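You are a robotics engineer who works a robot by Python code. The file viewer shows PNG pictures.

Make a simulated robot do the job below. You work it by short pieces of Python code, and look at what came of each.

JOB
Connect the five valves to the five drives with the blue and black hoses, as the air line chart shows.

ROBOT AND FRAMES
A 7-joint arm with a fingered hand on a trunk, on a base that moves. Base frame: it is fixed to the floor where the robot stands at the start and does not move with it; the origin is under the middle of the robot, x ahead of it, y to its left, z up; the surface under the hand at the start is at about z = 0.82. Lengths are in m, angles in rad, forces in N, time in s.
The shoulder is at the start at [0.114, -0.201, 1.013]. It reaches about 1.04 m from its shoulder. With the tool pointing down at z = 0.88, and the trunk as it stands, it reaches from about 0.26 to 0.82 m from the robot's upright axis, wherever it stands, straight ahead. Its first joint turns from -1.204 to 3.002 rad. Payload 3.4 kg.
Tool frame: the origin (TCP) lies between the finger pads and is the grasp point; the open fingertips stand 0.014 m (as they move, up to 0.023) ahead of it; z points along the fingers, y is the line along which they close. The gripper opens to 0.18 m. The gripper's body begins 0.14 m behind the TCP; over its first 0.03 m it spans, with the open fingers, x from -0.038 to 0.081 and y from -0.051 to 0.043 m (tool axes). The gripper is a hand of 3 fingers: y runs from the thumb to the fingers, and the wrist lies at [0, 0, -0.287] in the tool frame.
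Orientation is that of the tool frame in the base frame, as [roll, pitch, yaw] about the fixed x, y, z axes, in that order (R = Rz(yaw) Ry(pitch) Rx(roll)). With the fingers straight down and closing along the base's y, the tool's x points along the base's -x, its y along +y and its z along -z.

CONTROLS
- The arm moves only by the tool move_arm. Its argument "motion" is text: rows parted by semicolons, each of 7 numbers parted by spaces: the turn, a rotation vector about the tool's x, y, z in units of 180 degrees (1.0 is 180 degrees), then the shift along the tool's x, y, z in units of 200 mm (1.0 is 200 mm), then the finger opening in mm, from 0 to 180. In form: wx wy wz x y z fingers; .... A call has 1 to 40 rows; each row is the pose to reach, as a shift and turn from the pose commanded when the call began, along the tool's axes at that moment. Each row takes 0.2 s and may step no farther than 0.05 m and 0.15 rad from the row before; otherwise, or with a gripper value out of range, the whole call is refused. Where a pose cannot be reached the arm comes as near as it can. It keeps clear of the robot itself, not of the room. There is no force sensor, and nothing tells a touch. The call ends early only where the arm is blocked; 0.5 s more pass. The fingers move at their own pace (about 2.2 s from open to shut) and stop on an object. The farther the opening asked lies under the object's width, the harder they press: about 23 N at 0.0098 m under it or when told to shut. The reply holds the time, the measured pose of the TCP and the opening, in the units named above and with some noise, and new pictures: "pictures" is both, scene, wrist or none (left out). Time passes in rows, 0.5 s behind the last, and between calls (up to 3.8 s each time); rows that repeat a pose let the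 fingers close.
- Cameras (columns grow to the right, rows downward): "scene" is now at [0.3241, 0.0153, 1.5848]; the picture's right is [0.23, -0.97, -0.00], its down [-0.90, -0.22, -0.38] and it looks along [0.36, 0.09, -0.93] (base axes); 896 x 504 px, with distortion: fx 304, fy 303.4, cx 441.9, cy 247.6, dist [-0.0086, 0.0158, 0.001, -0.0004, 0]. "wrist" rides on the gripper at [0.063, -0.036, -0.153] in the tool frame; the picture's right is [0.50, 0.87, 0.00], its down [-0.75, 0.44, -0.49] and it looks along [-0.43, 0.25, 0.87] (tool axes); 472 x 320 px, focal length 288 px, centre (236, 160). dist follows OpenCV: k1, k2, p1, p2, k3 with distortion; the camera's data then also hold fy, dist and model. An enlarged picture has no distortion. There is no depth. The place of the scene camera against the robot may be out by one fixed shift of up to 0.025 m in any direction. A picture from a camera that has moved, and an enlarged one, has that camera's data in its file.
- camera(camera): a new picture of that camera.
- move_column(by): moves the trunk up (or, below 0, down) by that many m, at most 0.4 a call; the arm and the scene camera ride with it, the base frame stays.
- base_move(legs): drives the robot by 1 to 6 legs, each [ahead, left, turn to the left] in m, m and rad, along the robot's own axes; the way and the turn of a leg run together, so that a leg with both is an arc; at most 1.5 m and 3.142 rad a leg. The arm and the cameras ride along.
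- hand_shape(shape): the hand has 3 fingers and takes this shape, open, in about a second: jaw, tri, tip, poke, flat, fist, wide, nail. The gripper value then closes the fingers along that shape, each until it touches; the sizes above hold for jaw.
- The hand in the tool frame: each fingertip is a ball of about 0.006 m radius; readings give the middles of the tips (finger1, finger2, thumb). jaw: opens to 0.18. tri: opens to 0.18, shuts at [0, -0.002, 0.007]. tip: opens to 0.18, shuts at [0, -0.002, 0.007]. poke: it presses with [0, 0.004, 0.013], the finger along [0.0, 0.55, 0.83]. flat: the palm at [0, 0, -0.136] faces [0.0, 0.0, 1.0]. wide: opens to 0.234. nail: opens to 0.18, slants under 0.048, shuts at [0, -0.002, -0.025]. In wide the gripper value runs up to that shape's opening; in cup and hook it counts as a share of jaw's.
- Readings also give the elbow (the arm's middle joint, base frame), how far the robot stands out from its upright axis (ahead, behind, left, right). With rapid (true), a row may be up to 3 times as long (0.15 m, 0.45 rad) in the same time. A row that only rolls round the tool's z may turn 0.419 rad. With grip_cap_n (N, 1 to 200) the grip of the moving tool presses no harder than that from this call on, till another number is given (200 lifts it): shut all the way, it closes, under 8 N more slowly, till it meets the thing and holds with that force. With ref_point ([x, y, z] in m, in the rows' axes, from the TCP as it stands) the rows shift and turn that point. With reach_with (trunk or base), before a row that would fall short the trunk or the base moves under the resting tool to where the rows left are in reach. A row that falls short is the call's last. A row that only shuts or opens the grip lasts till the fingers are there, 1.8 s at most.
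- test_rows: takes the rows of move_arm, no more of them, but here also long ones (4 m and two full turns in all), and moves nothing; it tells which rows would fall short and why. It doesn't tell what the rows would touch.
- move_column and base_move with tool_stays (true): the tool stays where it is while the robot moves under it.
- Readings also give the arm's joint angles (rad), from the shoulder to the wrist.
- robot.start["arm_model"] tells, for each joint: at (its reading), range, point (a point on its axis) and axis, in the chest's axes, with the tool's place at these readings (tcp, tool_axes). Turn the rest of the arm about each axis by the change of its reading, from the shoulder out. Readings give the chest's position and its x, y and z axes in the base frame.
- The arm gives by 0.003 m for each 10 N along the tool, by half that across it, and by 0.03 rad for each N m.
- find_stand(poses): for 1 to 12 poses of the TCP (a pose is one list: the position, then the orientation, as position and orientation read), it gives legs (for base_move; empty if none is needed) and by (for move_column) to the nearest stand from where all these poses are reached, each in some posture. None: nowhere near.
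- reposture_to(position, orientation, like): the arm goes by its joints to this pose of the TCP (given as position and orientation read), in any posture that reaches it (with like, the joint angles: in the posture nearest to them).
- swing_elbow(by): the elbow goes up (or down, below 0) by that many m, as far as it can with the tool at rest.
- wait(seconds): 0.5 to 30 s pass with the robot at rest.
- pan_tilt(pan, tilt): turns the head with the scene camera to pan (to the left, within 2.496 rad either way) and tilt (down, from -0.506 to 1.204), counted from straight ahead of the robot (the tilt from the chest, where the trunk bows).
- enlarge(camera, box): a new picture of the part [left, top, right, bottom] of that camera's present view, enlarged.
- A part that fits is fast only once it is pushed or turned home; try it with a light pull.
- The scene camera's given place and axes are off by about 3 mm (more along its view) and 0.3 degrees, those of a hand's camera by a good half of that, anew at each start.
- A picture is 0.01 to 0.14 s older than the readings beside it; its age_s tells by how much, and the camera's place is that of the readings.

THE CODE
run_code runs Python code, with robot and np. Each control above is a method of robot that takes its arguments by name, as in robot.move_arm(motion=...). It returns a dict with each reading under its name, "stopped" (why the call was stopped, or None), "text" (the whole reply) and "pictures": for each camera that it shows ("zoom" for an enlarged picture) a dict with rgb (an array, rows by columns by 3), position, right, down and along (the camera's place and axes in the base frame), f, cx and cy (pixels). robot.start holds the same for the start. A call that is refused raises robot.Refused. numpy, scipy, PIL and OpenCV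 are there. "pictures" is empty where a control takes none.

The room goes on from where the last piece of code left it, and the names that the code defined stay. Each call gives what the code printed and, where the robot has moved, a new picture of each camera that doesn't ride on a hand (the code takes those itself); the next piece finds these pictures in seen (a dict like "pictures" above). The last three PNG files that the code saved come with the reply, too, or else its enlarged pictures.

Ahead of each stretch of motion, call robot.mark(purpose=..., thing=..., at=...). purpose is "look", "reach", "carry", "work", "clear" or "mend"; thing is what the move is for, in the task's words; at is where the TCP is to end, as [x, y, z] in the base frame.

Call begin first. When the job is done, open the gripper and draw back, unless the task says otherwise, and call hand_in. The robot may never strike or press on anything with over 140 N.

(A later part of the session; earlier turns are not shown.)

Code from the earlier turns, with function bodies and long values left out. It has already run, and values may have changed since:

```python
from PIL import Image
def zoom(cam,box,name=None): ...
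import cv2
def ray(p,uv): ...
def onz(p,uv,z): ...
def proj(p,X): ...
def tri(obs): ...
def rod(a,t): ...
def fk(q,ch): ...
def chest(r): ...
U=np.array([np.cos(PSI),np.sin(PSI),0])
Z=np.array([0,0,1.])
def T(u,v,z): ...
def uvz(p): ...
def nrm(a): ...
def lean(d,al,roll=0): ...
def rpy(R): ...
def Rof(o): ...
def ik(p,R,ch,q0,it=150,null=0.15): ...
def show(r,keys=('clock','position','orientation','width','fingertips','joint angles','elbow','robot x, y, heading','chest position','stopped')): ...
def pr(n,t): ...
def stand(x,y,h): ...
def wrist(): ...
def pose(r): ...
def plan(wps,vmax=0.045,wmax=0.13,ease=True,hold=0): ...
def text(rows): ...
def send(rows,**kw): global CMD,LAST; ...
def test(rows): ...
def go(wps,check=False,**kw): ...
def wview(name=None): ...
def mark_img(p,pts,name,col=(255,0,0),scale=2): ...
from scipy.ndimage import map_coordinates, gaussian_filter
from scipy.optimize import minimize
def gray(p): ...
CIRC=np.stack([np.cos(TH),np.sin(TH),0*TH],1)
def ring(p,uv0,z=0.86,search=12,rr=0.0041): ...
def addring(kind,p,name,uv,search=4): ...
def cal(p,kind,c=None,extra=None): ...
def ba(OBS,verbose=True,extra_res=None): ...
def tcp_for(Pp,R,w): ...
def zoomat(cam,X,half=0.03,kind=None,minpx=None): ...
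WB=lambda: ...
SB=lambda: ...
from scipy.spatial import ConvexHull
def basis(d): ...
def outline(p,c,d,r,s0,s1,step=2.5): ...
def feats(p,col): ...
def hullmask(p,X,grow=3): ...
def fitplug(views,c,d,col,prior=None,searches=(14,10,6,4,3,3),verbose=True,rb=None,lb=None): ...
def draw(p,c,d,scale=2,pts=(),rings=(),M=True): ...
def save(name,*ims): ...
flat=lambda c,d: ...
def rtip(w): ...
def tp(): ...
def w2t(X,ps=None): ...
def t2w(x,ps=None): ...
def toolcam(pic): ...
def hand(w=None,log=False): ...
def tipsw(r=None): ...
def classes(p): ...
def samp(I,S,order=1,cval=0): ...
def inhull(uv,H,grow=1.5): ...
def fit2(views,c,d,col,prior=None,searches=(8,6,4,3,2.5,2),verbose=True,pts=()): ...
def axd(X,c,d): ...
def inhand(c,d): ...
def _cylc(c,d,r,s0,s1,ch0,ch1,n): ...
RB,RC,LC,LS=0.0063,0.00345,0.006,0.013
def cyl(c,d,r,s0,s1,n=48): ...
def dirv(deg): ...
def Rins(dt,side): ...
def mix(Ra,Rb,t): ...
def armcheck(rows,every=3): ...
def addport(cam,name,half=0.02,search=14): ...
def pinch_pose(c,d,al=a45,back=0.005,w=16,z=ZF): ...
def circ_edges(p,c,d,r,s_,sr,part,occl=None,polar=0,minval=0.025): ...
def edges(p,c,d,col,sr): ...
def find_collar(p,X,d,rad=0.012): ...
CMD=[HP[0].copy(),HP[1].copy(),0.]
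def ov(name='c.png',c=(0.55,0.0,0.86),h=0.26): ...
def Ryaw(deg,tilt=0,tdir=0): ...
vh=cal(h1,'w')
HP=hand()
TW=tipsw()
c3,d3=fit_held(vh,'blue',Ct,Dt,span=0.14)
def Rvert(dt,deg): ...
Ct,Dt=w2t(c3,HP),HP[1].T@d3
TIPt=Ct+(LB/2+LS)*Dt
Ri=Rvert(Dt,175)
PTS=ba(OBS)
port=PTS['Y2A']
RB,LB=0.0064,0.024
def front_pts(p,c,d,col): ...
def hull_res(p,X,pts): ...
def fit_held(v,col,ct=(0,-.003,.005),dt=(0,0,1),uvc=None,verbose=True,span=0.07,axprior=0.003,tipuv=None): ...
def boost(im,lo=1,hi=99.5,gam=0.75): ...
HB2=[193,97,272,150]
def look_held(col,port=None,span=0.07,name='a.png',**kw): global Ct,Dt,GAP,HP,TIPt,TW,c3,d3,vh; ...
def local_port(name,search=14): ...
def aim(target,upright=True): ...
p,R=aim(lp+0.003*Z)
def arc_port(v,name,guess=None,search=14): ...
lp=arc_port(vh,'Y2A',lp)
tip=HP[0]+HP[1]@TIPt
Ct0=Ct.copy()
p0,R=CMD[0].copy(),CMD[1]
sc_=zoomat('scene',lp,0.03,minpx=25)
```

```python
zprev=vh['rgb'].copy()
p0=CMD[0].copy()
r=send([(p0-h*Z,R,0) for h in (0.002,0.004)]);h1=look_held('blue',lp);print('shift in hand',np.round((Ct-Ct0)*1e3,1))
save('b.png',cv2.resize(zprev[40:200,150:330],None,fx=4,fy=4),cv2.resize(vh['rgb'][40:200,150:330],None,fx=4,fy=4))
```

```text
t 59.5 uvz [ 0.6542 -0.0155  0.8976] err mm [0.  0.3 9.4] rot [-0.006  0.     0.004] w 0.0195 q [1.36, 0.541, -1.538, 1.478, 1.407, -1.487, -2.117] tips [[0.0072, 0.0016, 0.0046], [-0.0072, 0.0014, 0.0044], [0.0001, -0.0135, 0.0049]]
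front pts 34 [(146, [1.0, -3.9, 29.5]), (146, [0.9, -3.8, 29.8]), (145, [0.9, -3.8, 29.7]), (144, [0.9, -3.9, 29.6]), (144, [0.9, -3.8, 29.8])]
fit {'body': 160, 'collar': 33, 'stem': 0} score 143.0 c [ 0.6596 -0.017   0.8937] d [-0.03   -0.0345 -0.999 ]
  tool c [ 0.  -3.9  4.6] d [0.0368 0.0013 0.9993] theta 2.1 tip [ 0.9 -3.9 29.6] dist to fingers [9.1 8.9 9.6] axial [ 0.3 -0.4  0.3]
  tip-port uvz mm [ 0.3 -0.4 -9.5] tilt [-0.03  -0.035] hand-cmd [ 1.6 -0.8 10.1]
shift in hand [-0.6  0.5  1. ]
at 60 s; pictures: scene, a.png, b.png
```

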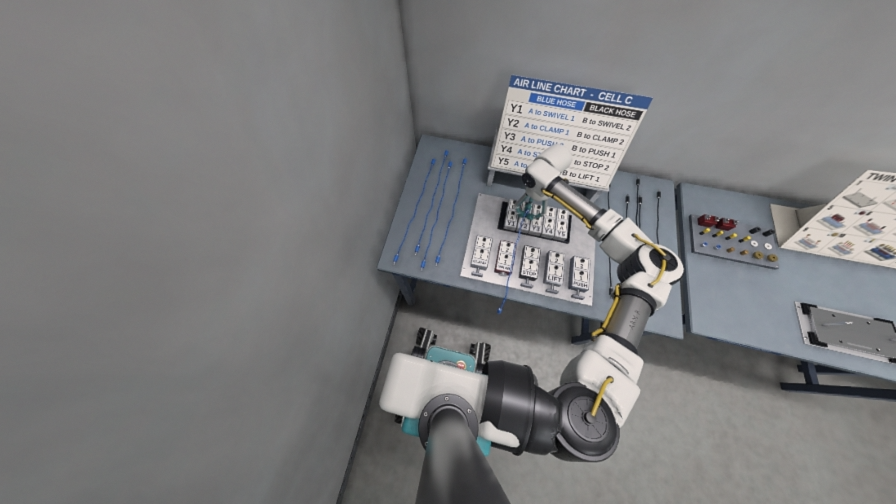

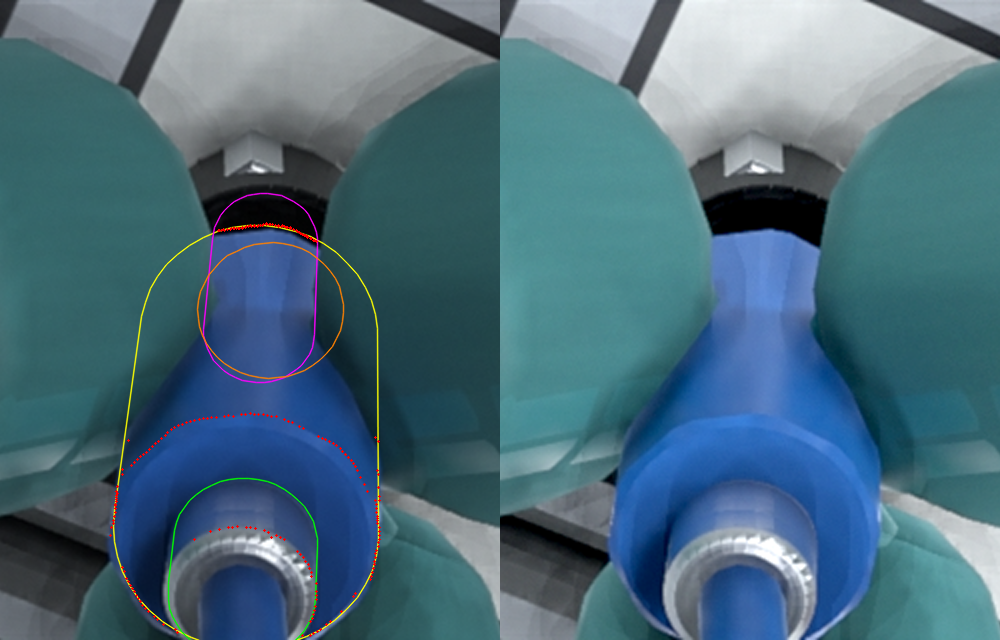

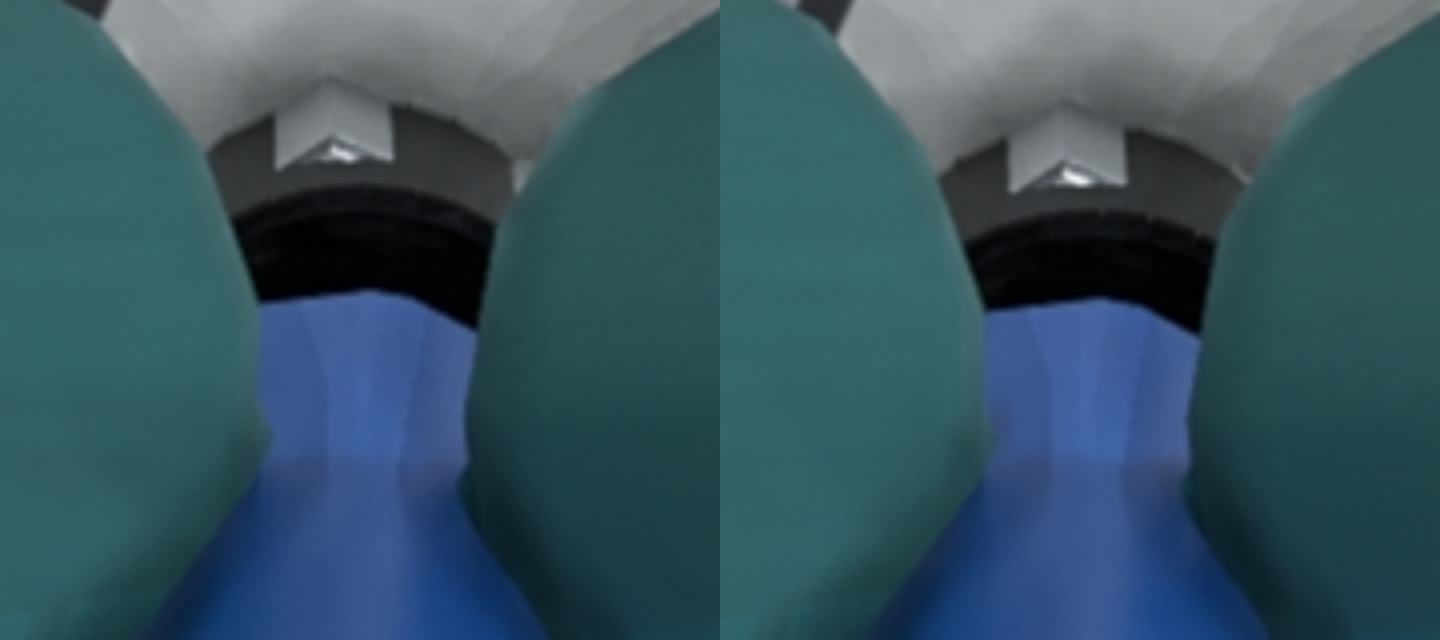

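```python
zprev=vh['rgb'].copy()
p0=CMD[0].copy()
r=send([(p0+h*Z,R,0) for h in (0.007,0.0135)]);h1=look_held('blue',lp);print('shift in hand',np.round((Ct-Ct0)*1e3,1))
save('b.png',cv2.resize(zprev[40:200,150:330],None,fx=4,fy=4),cv2.resize(vh['rgb'][40:200,150:330],None,fx=4,fy=4))
```

```text
t 60.5 uvz [ 0.6556 -0.0163  0.9012] err mm [ 1.4 -0.3 -0.5] rot [-0.004  0.009  0.005] w 0.0189 q [1.365, 0.546, -1.532, 1.491, 1.414, -1.499, -2.112] tips [[0.0066, 0.0012, 0.0039], [-0.0065, 0.0017, 0.0039], [-0.0005, -0.0134, 0.0048]]
front pts 36 [(153, [0.3, -4.5, 31.0]), (151, [0.3, -4.4, 31.2]), (150, [0.3, -4.4, 31.2]), (149, [0.3, -4.4, 31.2]), (149, [0.3, -4.4, 31.1])]
fit {'body': 153, 'collar': 47, 'stem': 0} score 151.3 c [ 0.6582 -0.0164  0.8943] d [-0.018  -0.0079 -0.9998]
  tool c [ 0.1 -4.1  6. ] d [ 0.0094 -0.0153  0.9998] theta 1.0 tip [ 0.3 -4.5 31. ] dist to fingers [8.4 8.7 9.3] axial [-2.1 -2.2 -1. ]
  tip-port uvz mm [-0.8  0.8 -9. ] tilt [-0.018 -0.008] hand-cmd [ 0.1 -0.2 -1.4]
shift in hand [-0.5  0.3  2.4]
at 61 s; pictures: scene, a.png, b.png
```

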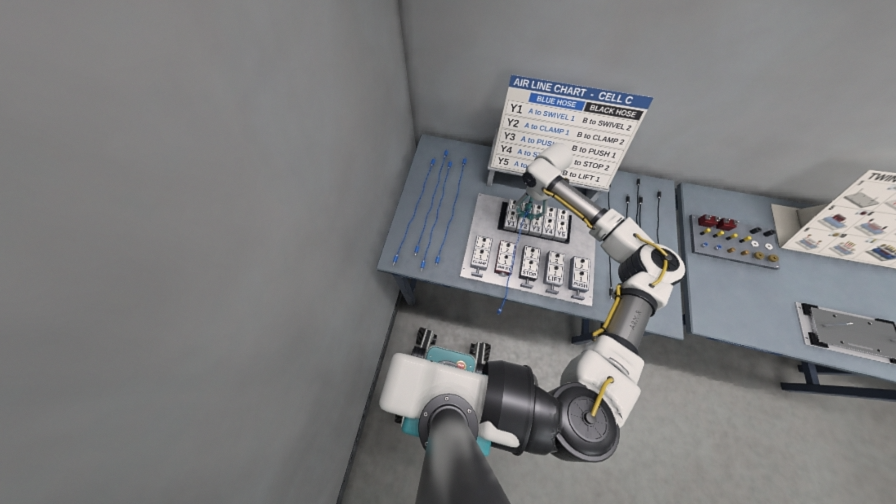

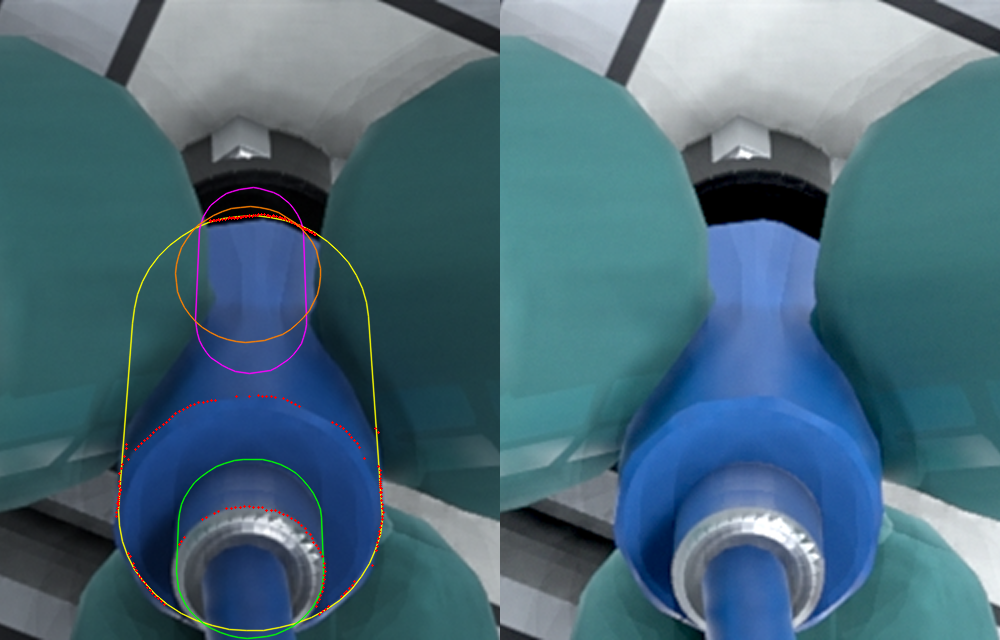

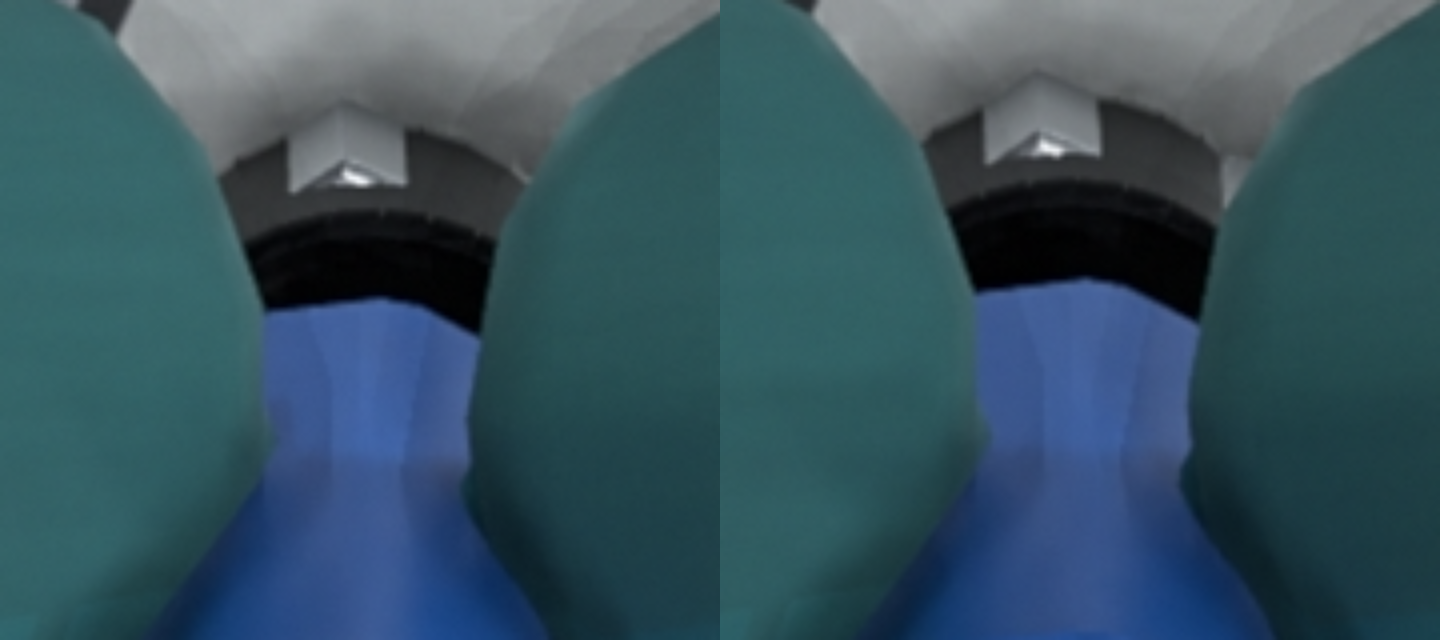

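```python
zprev=vh['rgb'].copy()
p0=CMD[0].copy()
r=send([(p0-h*Z,R,0) for h in (0.008,0.015,0.019)]);h1=look_held('blue',lp);print('shift in hand',np.round((Ct-Ct0)*1e3,1))
save('b.png',cv2.resize(zprev[40:200,150:330],None,fx=4,fy=4),cv2.resize(vh['rgb'][40:200,150:330],None,fx=4,fy=4))
```

```text
t 61.5 uvz [ 0.6549 -0.0147  0.8929] err mm [ 0.6  1.2 10.2] rot [-0.004  0.     0.004] w 0.0195 q [1.351, 0.539, -1.534, 1.473, 1.4, -1.484, -2.121] tips [[0.0075, 0.0015, 0.0031], [-0.0073, 0.0019, 0.0037], [-0.0002, -0.0138, 0.0047]]
front pts 34 [(140, [0.7, -3.7, 29.9]), (140, [0.7, -3.7, 29.9]), (139, [0.7, -3.7, 29.8]), (138, [0.7, -3.6, 29.7]), (132, [0.9, -3.8, 29.4])]
fit {'body': 160, 'collar': 36, 'stem': 0} score 144.4 c [ 0.658  -0.0161  0.8868] d [-0.0312 -0.0283 -0.9991]
  tool c [-0.1 -3.8  5. ] d [0.0301 0.0033 0.9995] theta 1.7 tip [ 0.7 -3.7 30. ] dist to fingers [ 9.3  9.1 10. ] axial [-1.6 -1.5 -0.3]
  tip-port uvz mm [ -1.3   0.7 -16.5] tilt [-0.031 -0.028] hand-cmd [ 0.2 -0.   9.1]
shift in hand [-0.7  0.6  1.4]
at 61 s; pictures: scene, a.png, b.png
```

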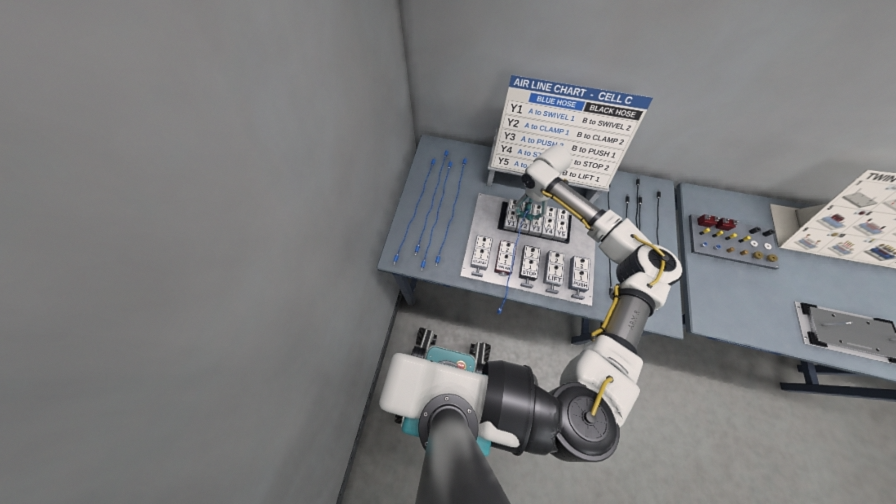

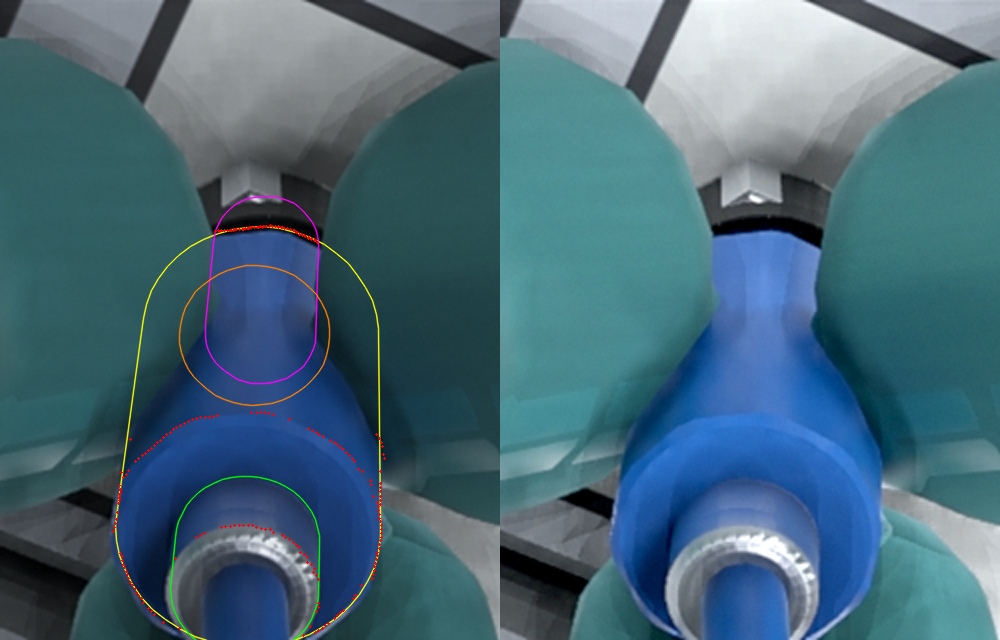

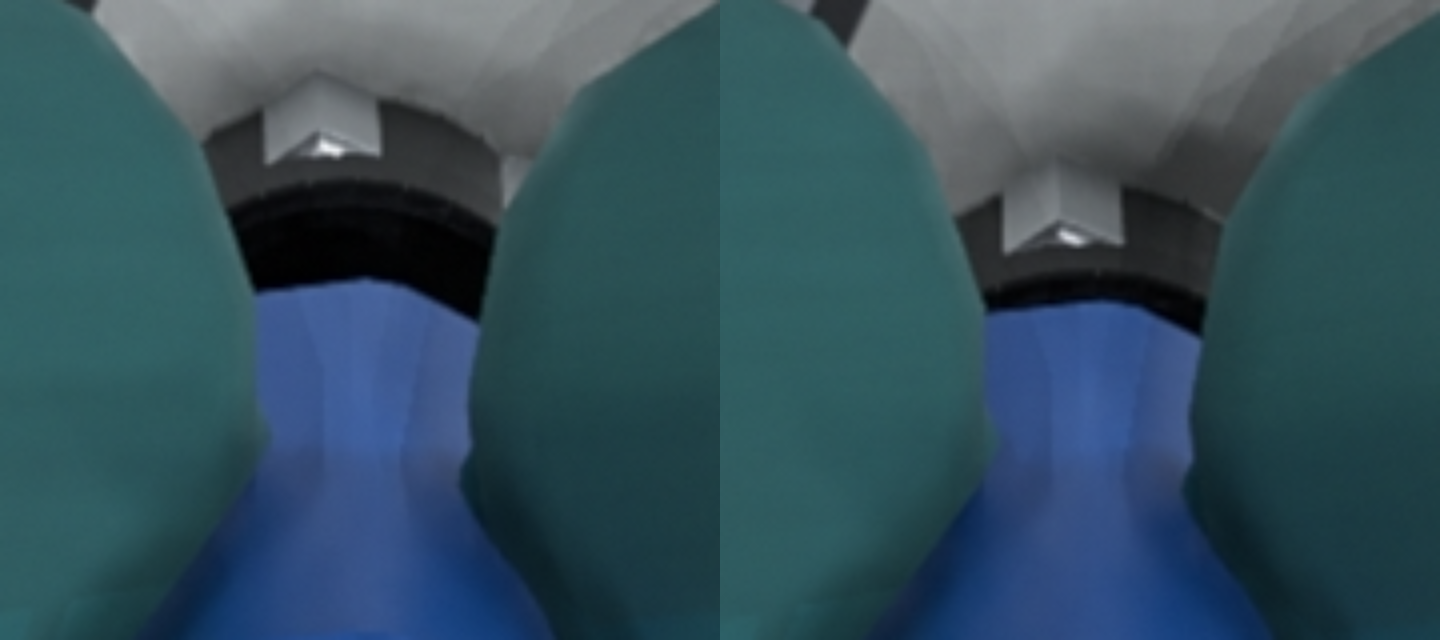

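```python
p0=CMD[0].copy();R=CMD[1]
robot.mark(purpose='clear',thing='blue hose',at=[float(x) for x in p0+0.07*Z])
sc_=zoomat('scene',T(0.31,0.0,0.76),0.06);sv=cal(sc_,'s');Image.fromarray(sc_['rgb']).save('c.png')
r=send([(p0+0.008*Z,R,0),(p0+0.0135*Z,R,0),(p0+0.011*Z,R,32),(p0+0.025*Z,R,32),(p0+0.05*Z,R,34)])
HP=hand(log=True);w=cal(zoomat('wrist',PTS['Y2A']+0.012*Z,0.018),'w')
cs,ds=fit2([w],PTS['Y2A']+0.012*Z,-Z,'blue',searches=(8,6,4,3,2));print(np.round(uvz(cs-PTS['Y2A'])*1e3,1))
save('a.png',draw(w,PTS['Y2A']+0.012*Z,-Z,M=False),draw(w,None,None))
s_=zoomat('scene',PTS['Y2A']+0.012*Z,0.03,minpx=20);Image.fromarray(s_['rgb']).save('b.png')
```

```text
t 63.0 uvz [ 0.6547 -0.0149  0.9335] err mm [0.4 1.  0.8] rot [-0.007  0.008  0.003] w 0.0342 q [1.408, 0.555, -1.517, 1.517, 1.447, -1.541, -2.1] tips [[0.0194, 0.0094, 0.0065], [-0.0197, 0.0105, 0.0066], [0.0009, -0.0226, 0.0065]]
fit {'body': 135, 'collar': 26, 'stem': 2} score 125.2 c [ 0.6586 -0.0164  0.8878] d [ 0.045  -0.0029 -0.999 ]
[ 0.3 -0.3  9.6]
at 63 s; pictures: scene, c.png, a.png, b.png
```

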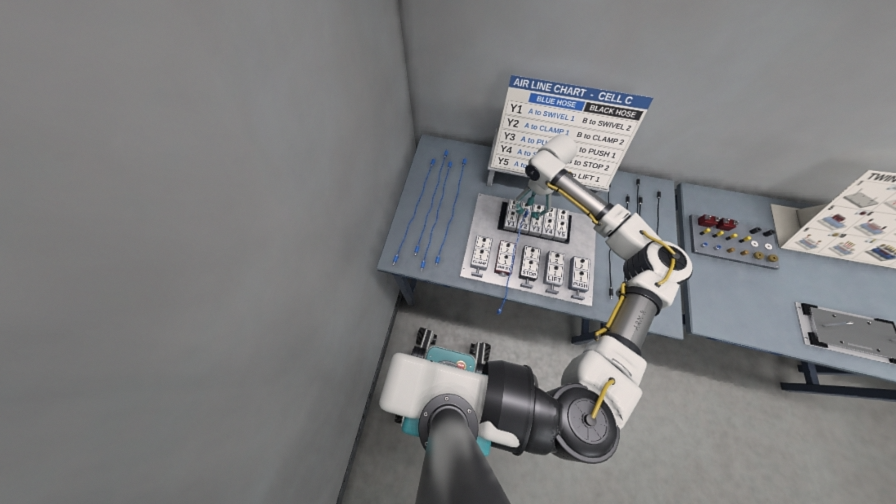

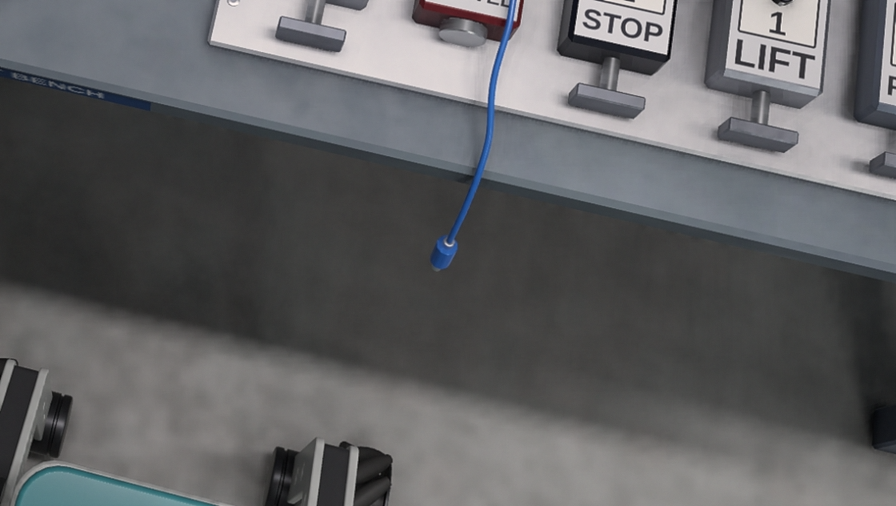

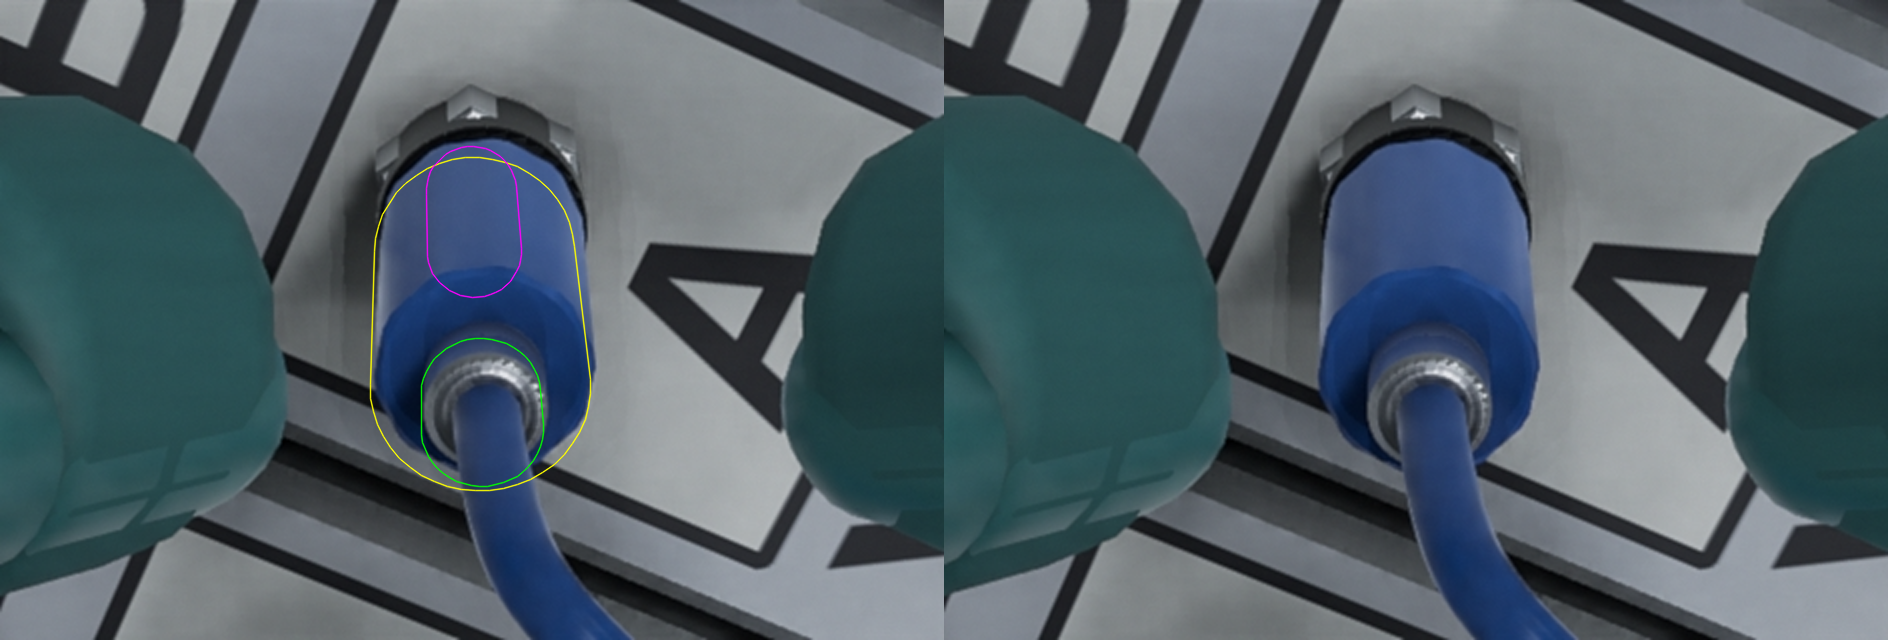

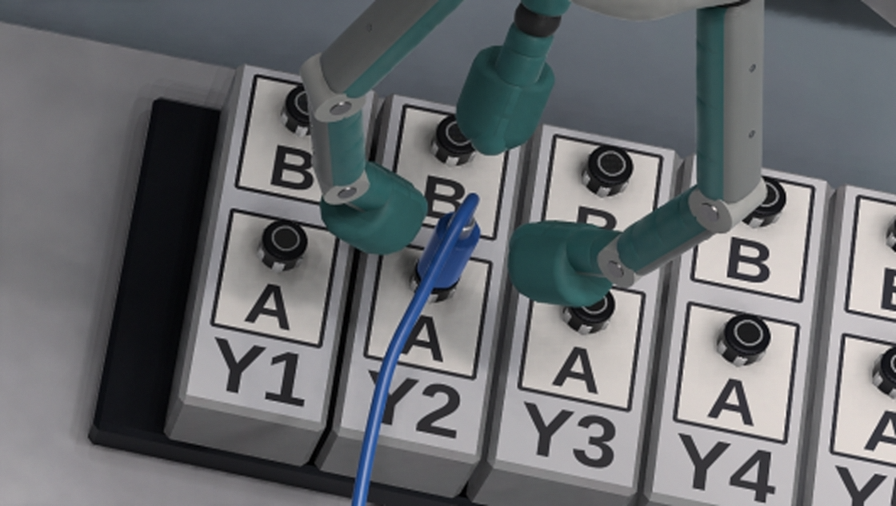

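```python
g2=onz(sv,(444,252),0.755);print(uvz(g2))
robot.mark(purpose='reach',thing='blue hose, other end',at=[float(x) for x in g2])
p0,R0=CMD[0].copy(),CMD[1].copy()
r=robot.move_column(by=0.10);LAST=r;HP=hand(log=True);print(uvz(HP[0]),rpy(HP[1]),rpy(R0),r['trunk travel left (down, up)'])
def rebase(w): 
    global CMD
    H=hand();CMD=[H[0].copy(),H[1].copy(),w]
rebase(34.)
print('shoulder',uvz(fk(np.array(r['joint angles']),chest(r))[2][1]))
hv=g2+T(-0.008,0,0.075)
rows=plan([(T(0.42,-0.005,0.97),Ryaw(135,6),38),(hv+T(0.0,0,0.05),Ryaw(120,9),38),(hv,Ryaw(120,5),38)],vmax=0.045);armcheck(rows);t=test(rows)
if 'every row' in t:
    r=send(rows);HP=hand(log=True);TW=tipsw();w=cal(zoomat('wrist',g2+0.02*Z,0.05),'w');save('a.png',draw(w,g2,T(-.3,0,-.95),pts=TW,M=False))
```

```text
[0.3115 0.0017 0.755 ]
[ 0.6542 -0.0163  1.0313] [ 3.1084 -0.0025 -1.5354] [ 3.1163  0.005  -1.5379] [-0.511, 0.031]
shoulder [ 0.033  -0.0742  1.4025]
   0 tcp [ 0.63 -0.02  1.03] wrist [ 0.64 -0.01  1.32] elbow [ 0.36 -0.25  1.29] [ 1.2  0.6 -1.3  1.6  1.3 -1.7 -2. ] 0.0 0.32
   3 tcp [ 0.51 -0.01  1.  ] wrist [ 0.53 -0.01  1.29] elbow [ 0.32 -0.31  1.3 ] [ 1.2  0.7 -1.5  2.   1.4 -1.6 -1.4] 0.0 0.41
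   6 tcp [ 0.39 -0.    0.96] wrist [ 0.43 -0.    1.24] elbow [ 0.29 -0.34  1.29] [ 1.2  0.8 -1.6  2.3  1.3 -1.5 -0.9] 0.0 0.24
   9 tcp [0.3  0.   0.88] wrist [0.35 0.   1.16] elbow [ 0.26 -0.35  1.25] [ 1.   0.9 -1.8  2.3  1.  -1.4 -0.5] 0.0 0.17
   11 tcp [0.3  0.   0.83] wrist [0.33 0.   1.12] elbow [ 0.25 -0.34  1.22] [ 0.9  0.8 -1.8  2.3  0.8 -1.4 -0.5] 0.0 0.24
12 rows: every row is in reach
fingertips at the last pose, as now bent (base frame): [[0.279, 0.036, 0.826], [0.311, 0.06, 0.823], [0.315, 0.02, 0.823]]
t 68.0 uvz [0.303  0.0052 0.83  ] err mm [-0.9  3.4  0. ] rot [ 0.005 -0.003  0.   ] w 0.0377 q [0.557, 0.819, -1.435, 2.267, 0.735, -1.541, -0.679] tips [[0.0218, 0.0125, 0.0076], [-0.0219, 0.0121, 0.0067], [-0.0001, -0.0251, 0.0073]]
at 68 s; pictures: scene, a.png
```

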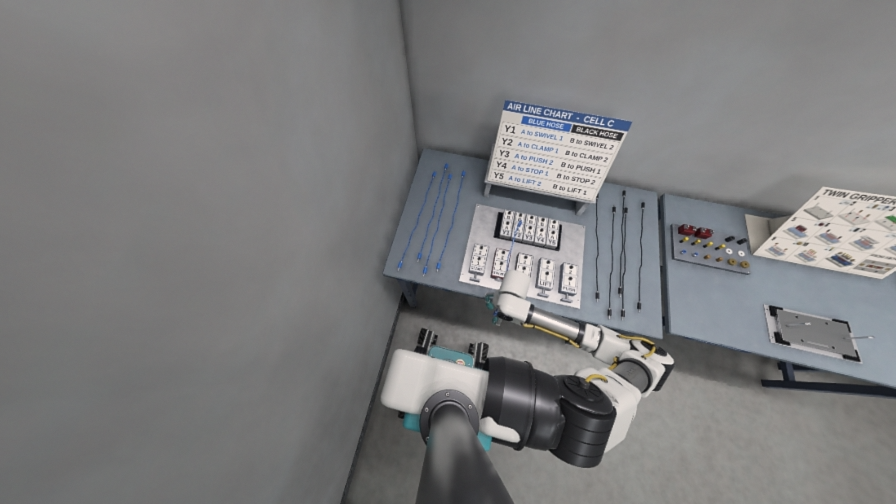

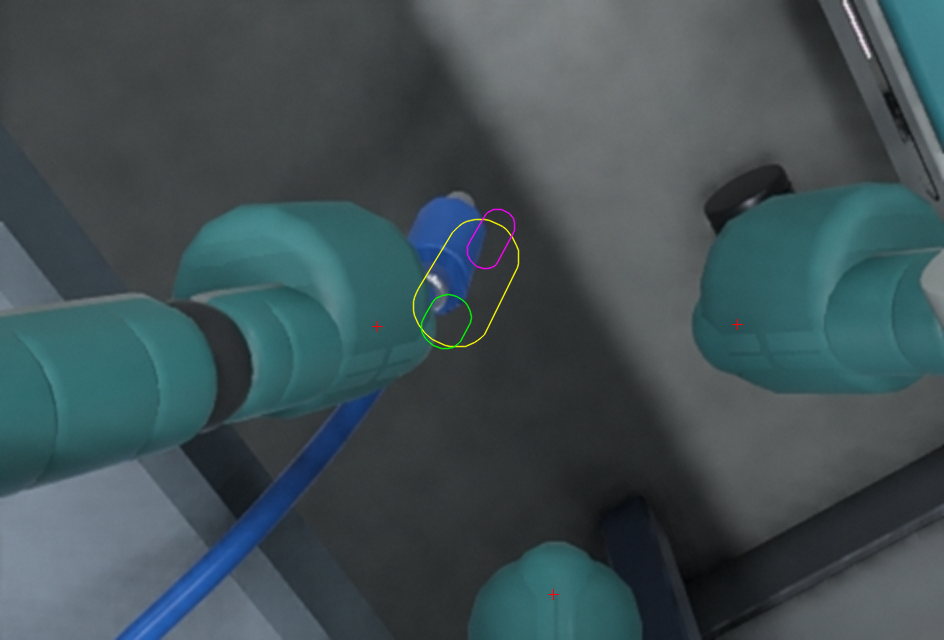

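```python
g2,e=tri([(w,(443/2,258/2)),(sv,(444,253))]);print(uvz(g2),e)
w2=cal(zoomat('wrist',g2,0.02),'w')
best=None
for dz in (-.004,0,.004):
    for du in (-.3,-.15):
        cc,dd=fit2([w2],g2+dz*Z,T(du,0,-.97),'blue',searches=(12,9,6,4,3,2),pts=[(sv,0,(444,253),1.5)],verbose=False)
        if best is None or fit2.score>best[0]: best=(fit2.score,cc,dd,fitplug.M)
_,cc,dd,fitplug.M=best;print(best[0],uvz(cc),uvz(dd));save('a.png',draw(w2,cc,dd))
print('hand',uvz(HP[0]),'cmd',uvz(CMD[0]))
print('edge',[uvz(onz(sv,uv,0.82)) for uv in [(200,108),(440,165),(700,222)]], [uvz(onz(w,np.array(uv)/2,0.82)) for uv in [(0,128),(290,540)]])
```

```text
[ 0.3145 -0.0003  0.7405] [0.00036566014925358775, 0.00036566014925359247]
137.9744333910148 [ 0.3149 -0.001   0.74  ] [-0.1845 -0.0228 -0.9826]
hand [0.3027 0.0042 0.8317] cmd [0.3035 0.0017 0.83  ]
edge [array([0.3471, 0.1665, 0.82  ]), array([0.3468, 0.0212, 0.82  ]), array([ 0.3493, -0.1317,  0.82  ])] [array([ 0.3387, -0.0583,  0.82  ]), array([0.3411, 0.0021, 0.82  ])]
at 68 s; pictures: a.png
```

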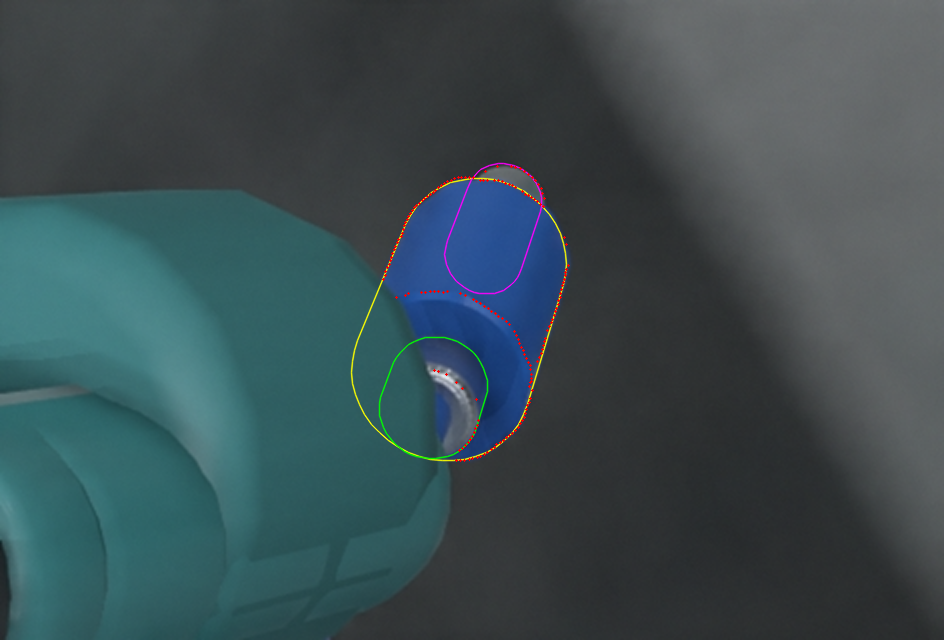

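```python
def skeleton(p,R,w):
    rt=w/2e3+0.0062;out=[]
    for a in np.radians([30,150,270]):
        e=np.array([np.cos(a),np.sin(a),0]);J=np.array([e*rt+[0,0,.007],e*(rt+.025)+[0,0,-.020],e*(.052+.5*rt)+[0,0,-.069],e*.032+[0,0,-.136]])
        for i in range(3): out+=[J[i]*(1-t)+J[i+1]*t for t in np.linspace(0,1,9)]
    return p+np.array(out)@R.T
def edge_clear(p,R,w):
    S=skeleton(p,R,w);u=S@U;z=S[:,2];du=np.maximum(0.3435-u,0);dz=np.maximum(np.maximum(z-0.82,0.785-z),0);return (np.hypot(du,dz)-0.0085).min()
def hang_plan(c,d,phi,back=0.005,w=30):
    droop=np.degrees(np.arcsin(-d[2]));P=c-back*d
    for tau in np.arange(min(90-droop,25),-25,-1.):
        R=Ryaw(phi,tau);p=P-R@np.array([0,0,.007])
        if edge_clear(p,R,w)>0.003: break
    print('droop',round(droop),'tilt',tau,'theta',round(np.degrees(np.arccos(R[:,2]@d))));return p,R
def grab_hang(c,d,phi,col,bias=None,**kw):
    global Ct,Dt
    p,R=hang_plan(c,d,phi,**kw);bias=HP[0]-CMD[0] if bias is None else bias;p=p-bias*0.7
    dz=CMD[0][2]-p[2];wp=[]
    if dz>0.03: wp.append((p-0.45*dz*R[:,2]-0.005*U,mix(CMD[1],R,0.8),34))
    rows=plan(wp+[(p,R,30)],vmax=0.025);print('clear',[round(edge_clear(*x)*1e3) for x in rows])
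    rows+=[(p,R,24),(p,R,0),(p,R,0)]
    if min(edge_clear(*x) for x in rows)<-0.001 or 'every row' not in test(rows): return None
    r=send(rows);Ct,Dt=np.array([0,-.001,.006]),nrm(0.4*(R.T@d)+[0,0,.6]);look_held(col,span=0.12);return r
r=grab_hang(cc,dd,120,'blue')
```

```text
droop 79 tilt -13.2875802012626 theta 24
clear [14, 11, 12, 6, 3]
8 rows: every row is in reach
fingertips at the last pose, as now bent (base frame): [[0.291, 0.034, 0.739], [0.325, 0.06, 0.748], [0.33, 0.017, 0.748]]
t 70.6 uvz [ 0.3163 -0.0026  0.7521] err mm [1.5 0.3 1.5] rot [ 0.006 -0.008 -0.003] w 0.0204 q [0.36, 0.815, -1.56, 2.103, 0.133, -1.292, -0.565] tips [[0.0078, 0.0029, 0.0044], [-0.0078, 0.0049, 0.0045], [-0.0005, -0.0097, 0.0039]]
front pts 31 [(128, [6.2, 1.5, 34.5]), (127, [6.2, 1.5, 34.5]), (127, [6.2, 1.5, 34.5]), (126, [6.2, 1.5, 34.5]), (125, [6.2, 1.5, 34.5])]
fit {'body': 123, 'collar': 45, 'stem': 0} score 125.5 c [ 0.3166 -0.0028  0.7414] d [ 0.0293 -0.029  -0.9992]
  tool c [ 1.3 -0.3 10.1] d [0.1945 0.0742 0.9781] theta 12.0 tip [ 6.2  1.5 34.5] dist to fingers [8.2 9.7 8.9] axial [-4.1 -6.9 -7.1]
at 71 s; pictures: scene, a.png
```

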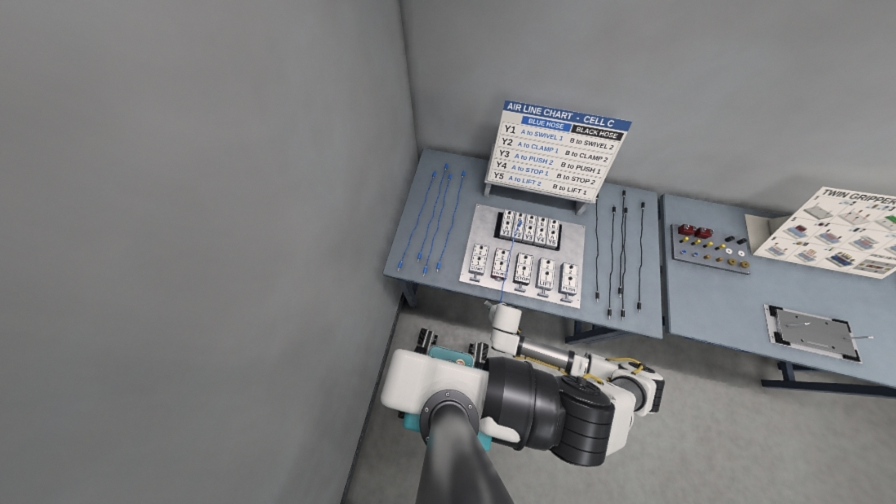

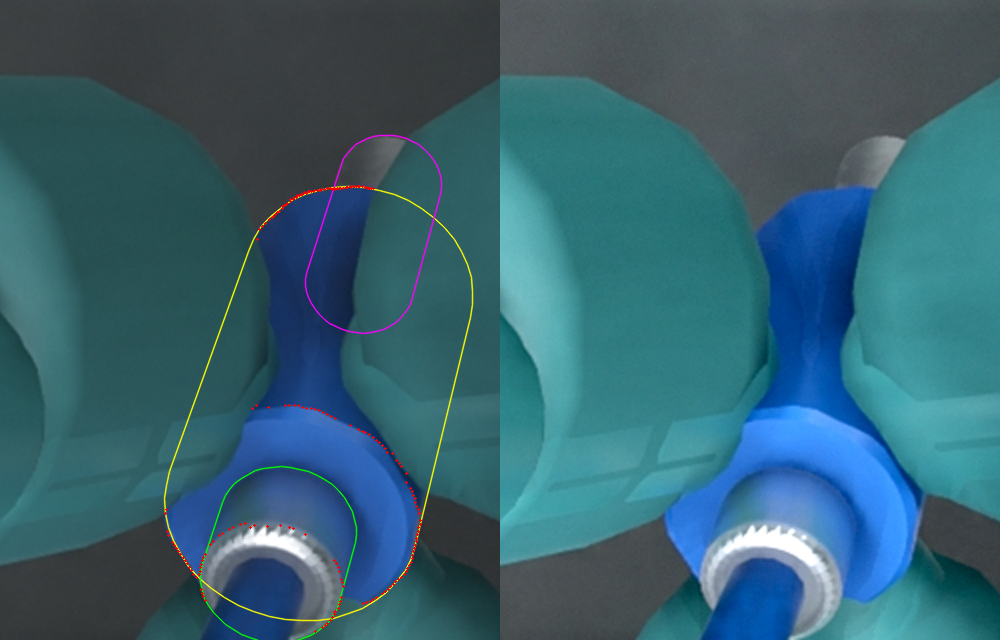

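```python
def carry_to(name,phi,via,col,gap=0.016,shrink=0.35,vmax=0.035,view=(0.55,0.0,0.88),h=0.17):
    global port,lp,Ri
    port=PTS[name];dt=nrm(Dt*[shrink,shrink,1]);tip=np.array([0,-.003,.004])+dt*np.linalg.norm(TIPt-[0,-.003,.004])
    Ri=Rvert(dt,phi);ph=port+gap*Z-Ri@tip
    rows=plan([(p,R if R is not None else Ri,0) for p,R in via]+[(ph,Ri,0)],vmax=vmax);t=test(rows)
    if 'every row' not in t: armcheck(rows);return
    r=send(rows);look_held(col,port,span=0.1);lp=local_port(name);ov('b.png',view,h);return r
robot.mark(purpose='carry',thing='blue hose to CLAMP 1',at=[float(x) for x in PTS['C1']+0.03*Z])
r=carry_to('C1',110,[(T(0.308,0.01,0.81),Ryaw(120,-4)),(T(0.335,0.05,0.905),Ryaw(118,6)),(T(0.43,0.10,0.95),None)],'blue')
```

```text
12 rows: every row is in reach
fingertips at the last pose, as now bent (base frame): [[0.456, 0.172, 0.919], [0.47, 0.181, 0.919], [0.469, 0.164, 0.919]]
t 73.6 uvz [0.4814 0.1171 0.9229] err mm [0.1 1.7 1.5] rot [ 0.003 -0.002 -0.003] w 0.0198 q [0.866, 0.468, -1.353, 1.997, 0.869, -1.688, -0.511] tips [[0.0071, 0.0044, 0.0035], [-0.0092, 0.0052, 0.0048], [-0.0005, -0.0097, 0.0039]]
front pts 29 [(107, [3.6, 1.8, 38.2]), (106, [3.6, 1.8, 38.2]), (105, [3.6, 1.8, 38.2]), (105, [3.6, 1.8, 38.3]), (105, [3.6, 1.8, 38.2])]
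fit {'body': 97, 'collar': 34, 'stem': 0} score 105.0 c [0.4828 0.1183 0.9093] d [-0.1046 -0.0082 -0.9945]
  tool c [-0.8  0.5 13.7] d [0.1757 0.0531 0.983 ] theta 10.6 tip [ 3.6  1.8 38.2] dist to fingers [10.5  8.5  9.9] axial [ -8.4  -9.9 -10.1]
  tip-port uvz mm [-2.1  5.5 14.5] tilt [-0.105 -0.008] hand-cmd [0.1 2.2 1.5]
  ring C1 offset mm [ 0.  -0.4  0. ] k 0.93 q 69
at 74 s; pictures: scene, a.png, b.png
```

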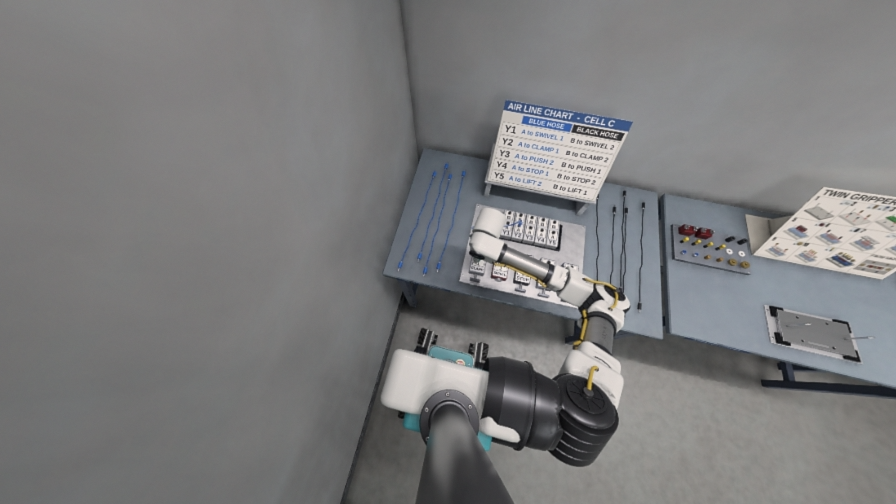

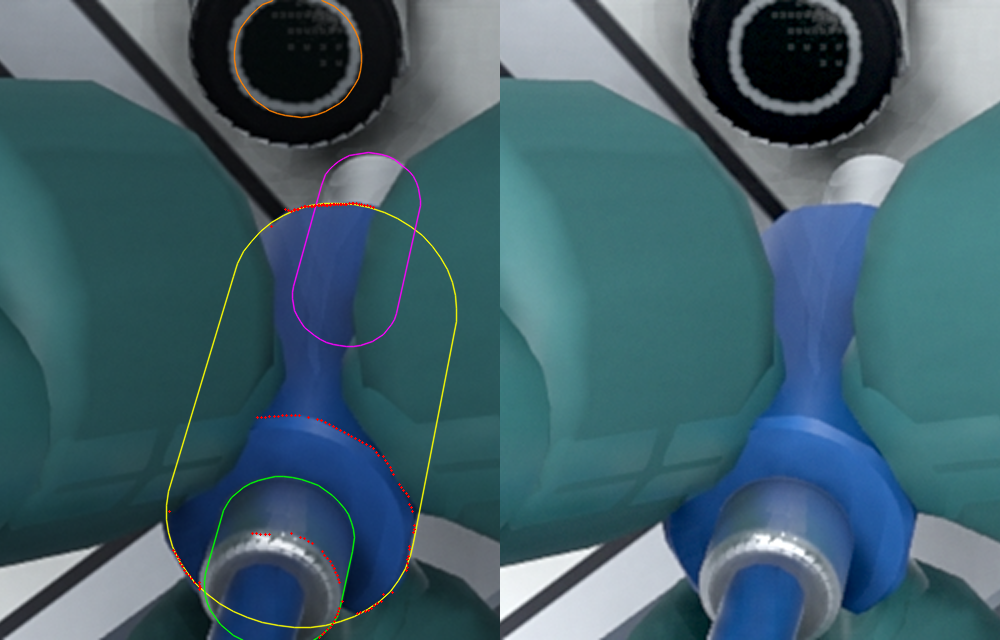

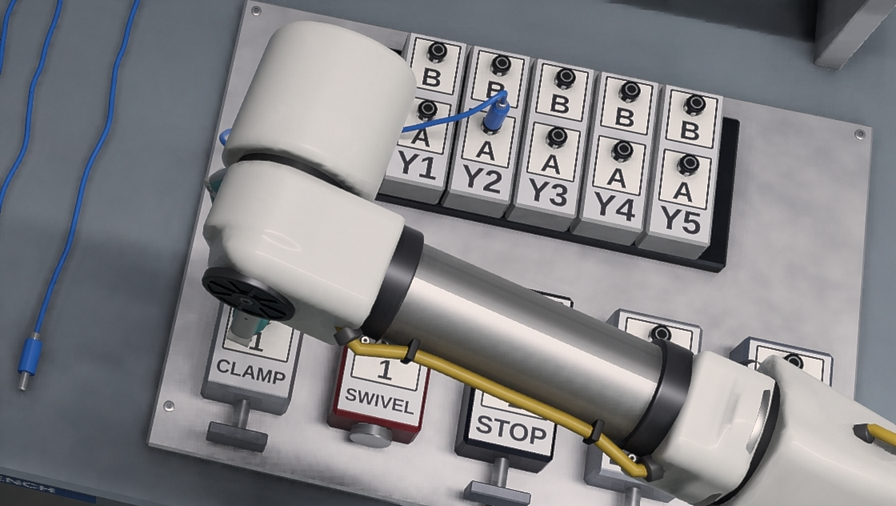

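```python
RC=0.0035
HB2=[187,97,278,159]
def fit_held(v,col,ct=(0,-.003,.005),dt=(0,0,1),uvc=None,verbose=True,span=0.07,axprior=0.0004,tipuv=None,zprior=None):
    c=t2w(ct,HP);d=HP[1]@nrm(dt);sC=-LB/2-LC
    uvc=find_collar(v,c+sC*d,d) if uvc is None else np.array(uvc)
    o,rd=ray(v,uvc);ctr=t2w(np.mean(LAST['fingertips'],0)+[0.0004,-0.0005,0],HP);X=o+rd*((c+sC*d-o)@rd);c=X-sC*d
    fp=front_pts(v,c,d,col);v['skip']=('stem',);v['fp']=fp
    def pri(c,d):
        out=list(np.cross(ctr-c,d)/axprior)
        if len(fp)>3:
            e=hull_res(v,cyl(c,d,RB,-LB/2,LB/2),fp);out+=list(np.sign(e)*np.sqrt(2*(np.sqrt(1+(e/0.7)**2)-1))*0.8)
        if tipuv is not None: out+=list((proj(v,c+(LB/2+LS)*d)-tipuv)/0.7)
        if zprior is not None: out.append((w2t(c,HP)[2]-zprior)/0.0002)
        return out
    res=[]
    for ax,ay,dz in [(0,0,0),(span,0,-.004),(-span,0,-.004),(0,span,.003),(0,-span,.003),(0,0,-.006)]:
        dd=HP[1]@nrm(nrm(dt)+[ax,ay,0]);cc,dd=fit2([v],X+dz*rd-sC*dd,dd,col,prior=pri,searches=(7,5,4,3,3,2.5),verbose=False);res.append((fit2.score,cc,dd))
    res.sort(key=lambda t:-t[0])
    if verbose: print('front pts',len(fp),[(round(s_),np.round(w2t(cc+(LB/2+LS)*dd,HP)*1e3,1).tolist()) for s_,cc,dd in res[:4]])
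    cc,dd=fit2([v],res[0][1],res[0][2],col,prior=pri,searches=(2.5,2.5),verbose=verbose)
    fitplug.M+= [(v,0,0,q,'body',0) for q in fp]
    if verbose: inhand(cc,dd)
    return cc,dd
Ct=np.array([0.001,0,0.010]);h1=look_held('blue',lp);W=wview('b.png');print(robot.camera(camera='wrist')['text'])
```

```text
front pts 28 [(105, [4.3, 1.2, 35.1]), (104, [4.3, 1.2, 35.1]), (104, [4.3, 1.2, 35.1]), (104, [4.3, 1.2, 35.1])]
fit {'body': 85, 'collar': 55, 'stem': 0} score 104.4 c [0.4818 0.1172 0.9125] d [-0.0925  0.0052 -0.9957]
  tool c [ 0.3 -0.4 10.4] d [0.1599 0.0616 0.9852] theta 9.9 tip [ 4.3  1.2 35.1] dist to fingers [ 9.4 10.4  8.9] axial [-5.5 -6.7 -7.2]
  tip-port uvz mm [-2.8  5.1 17.6] tilt [-0.093  0.005] hand-cmd [0.1 2.2 1.5]
taken
at 74 s; pictures: a.png, b.png
```

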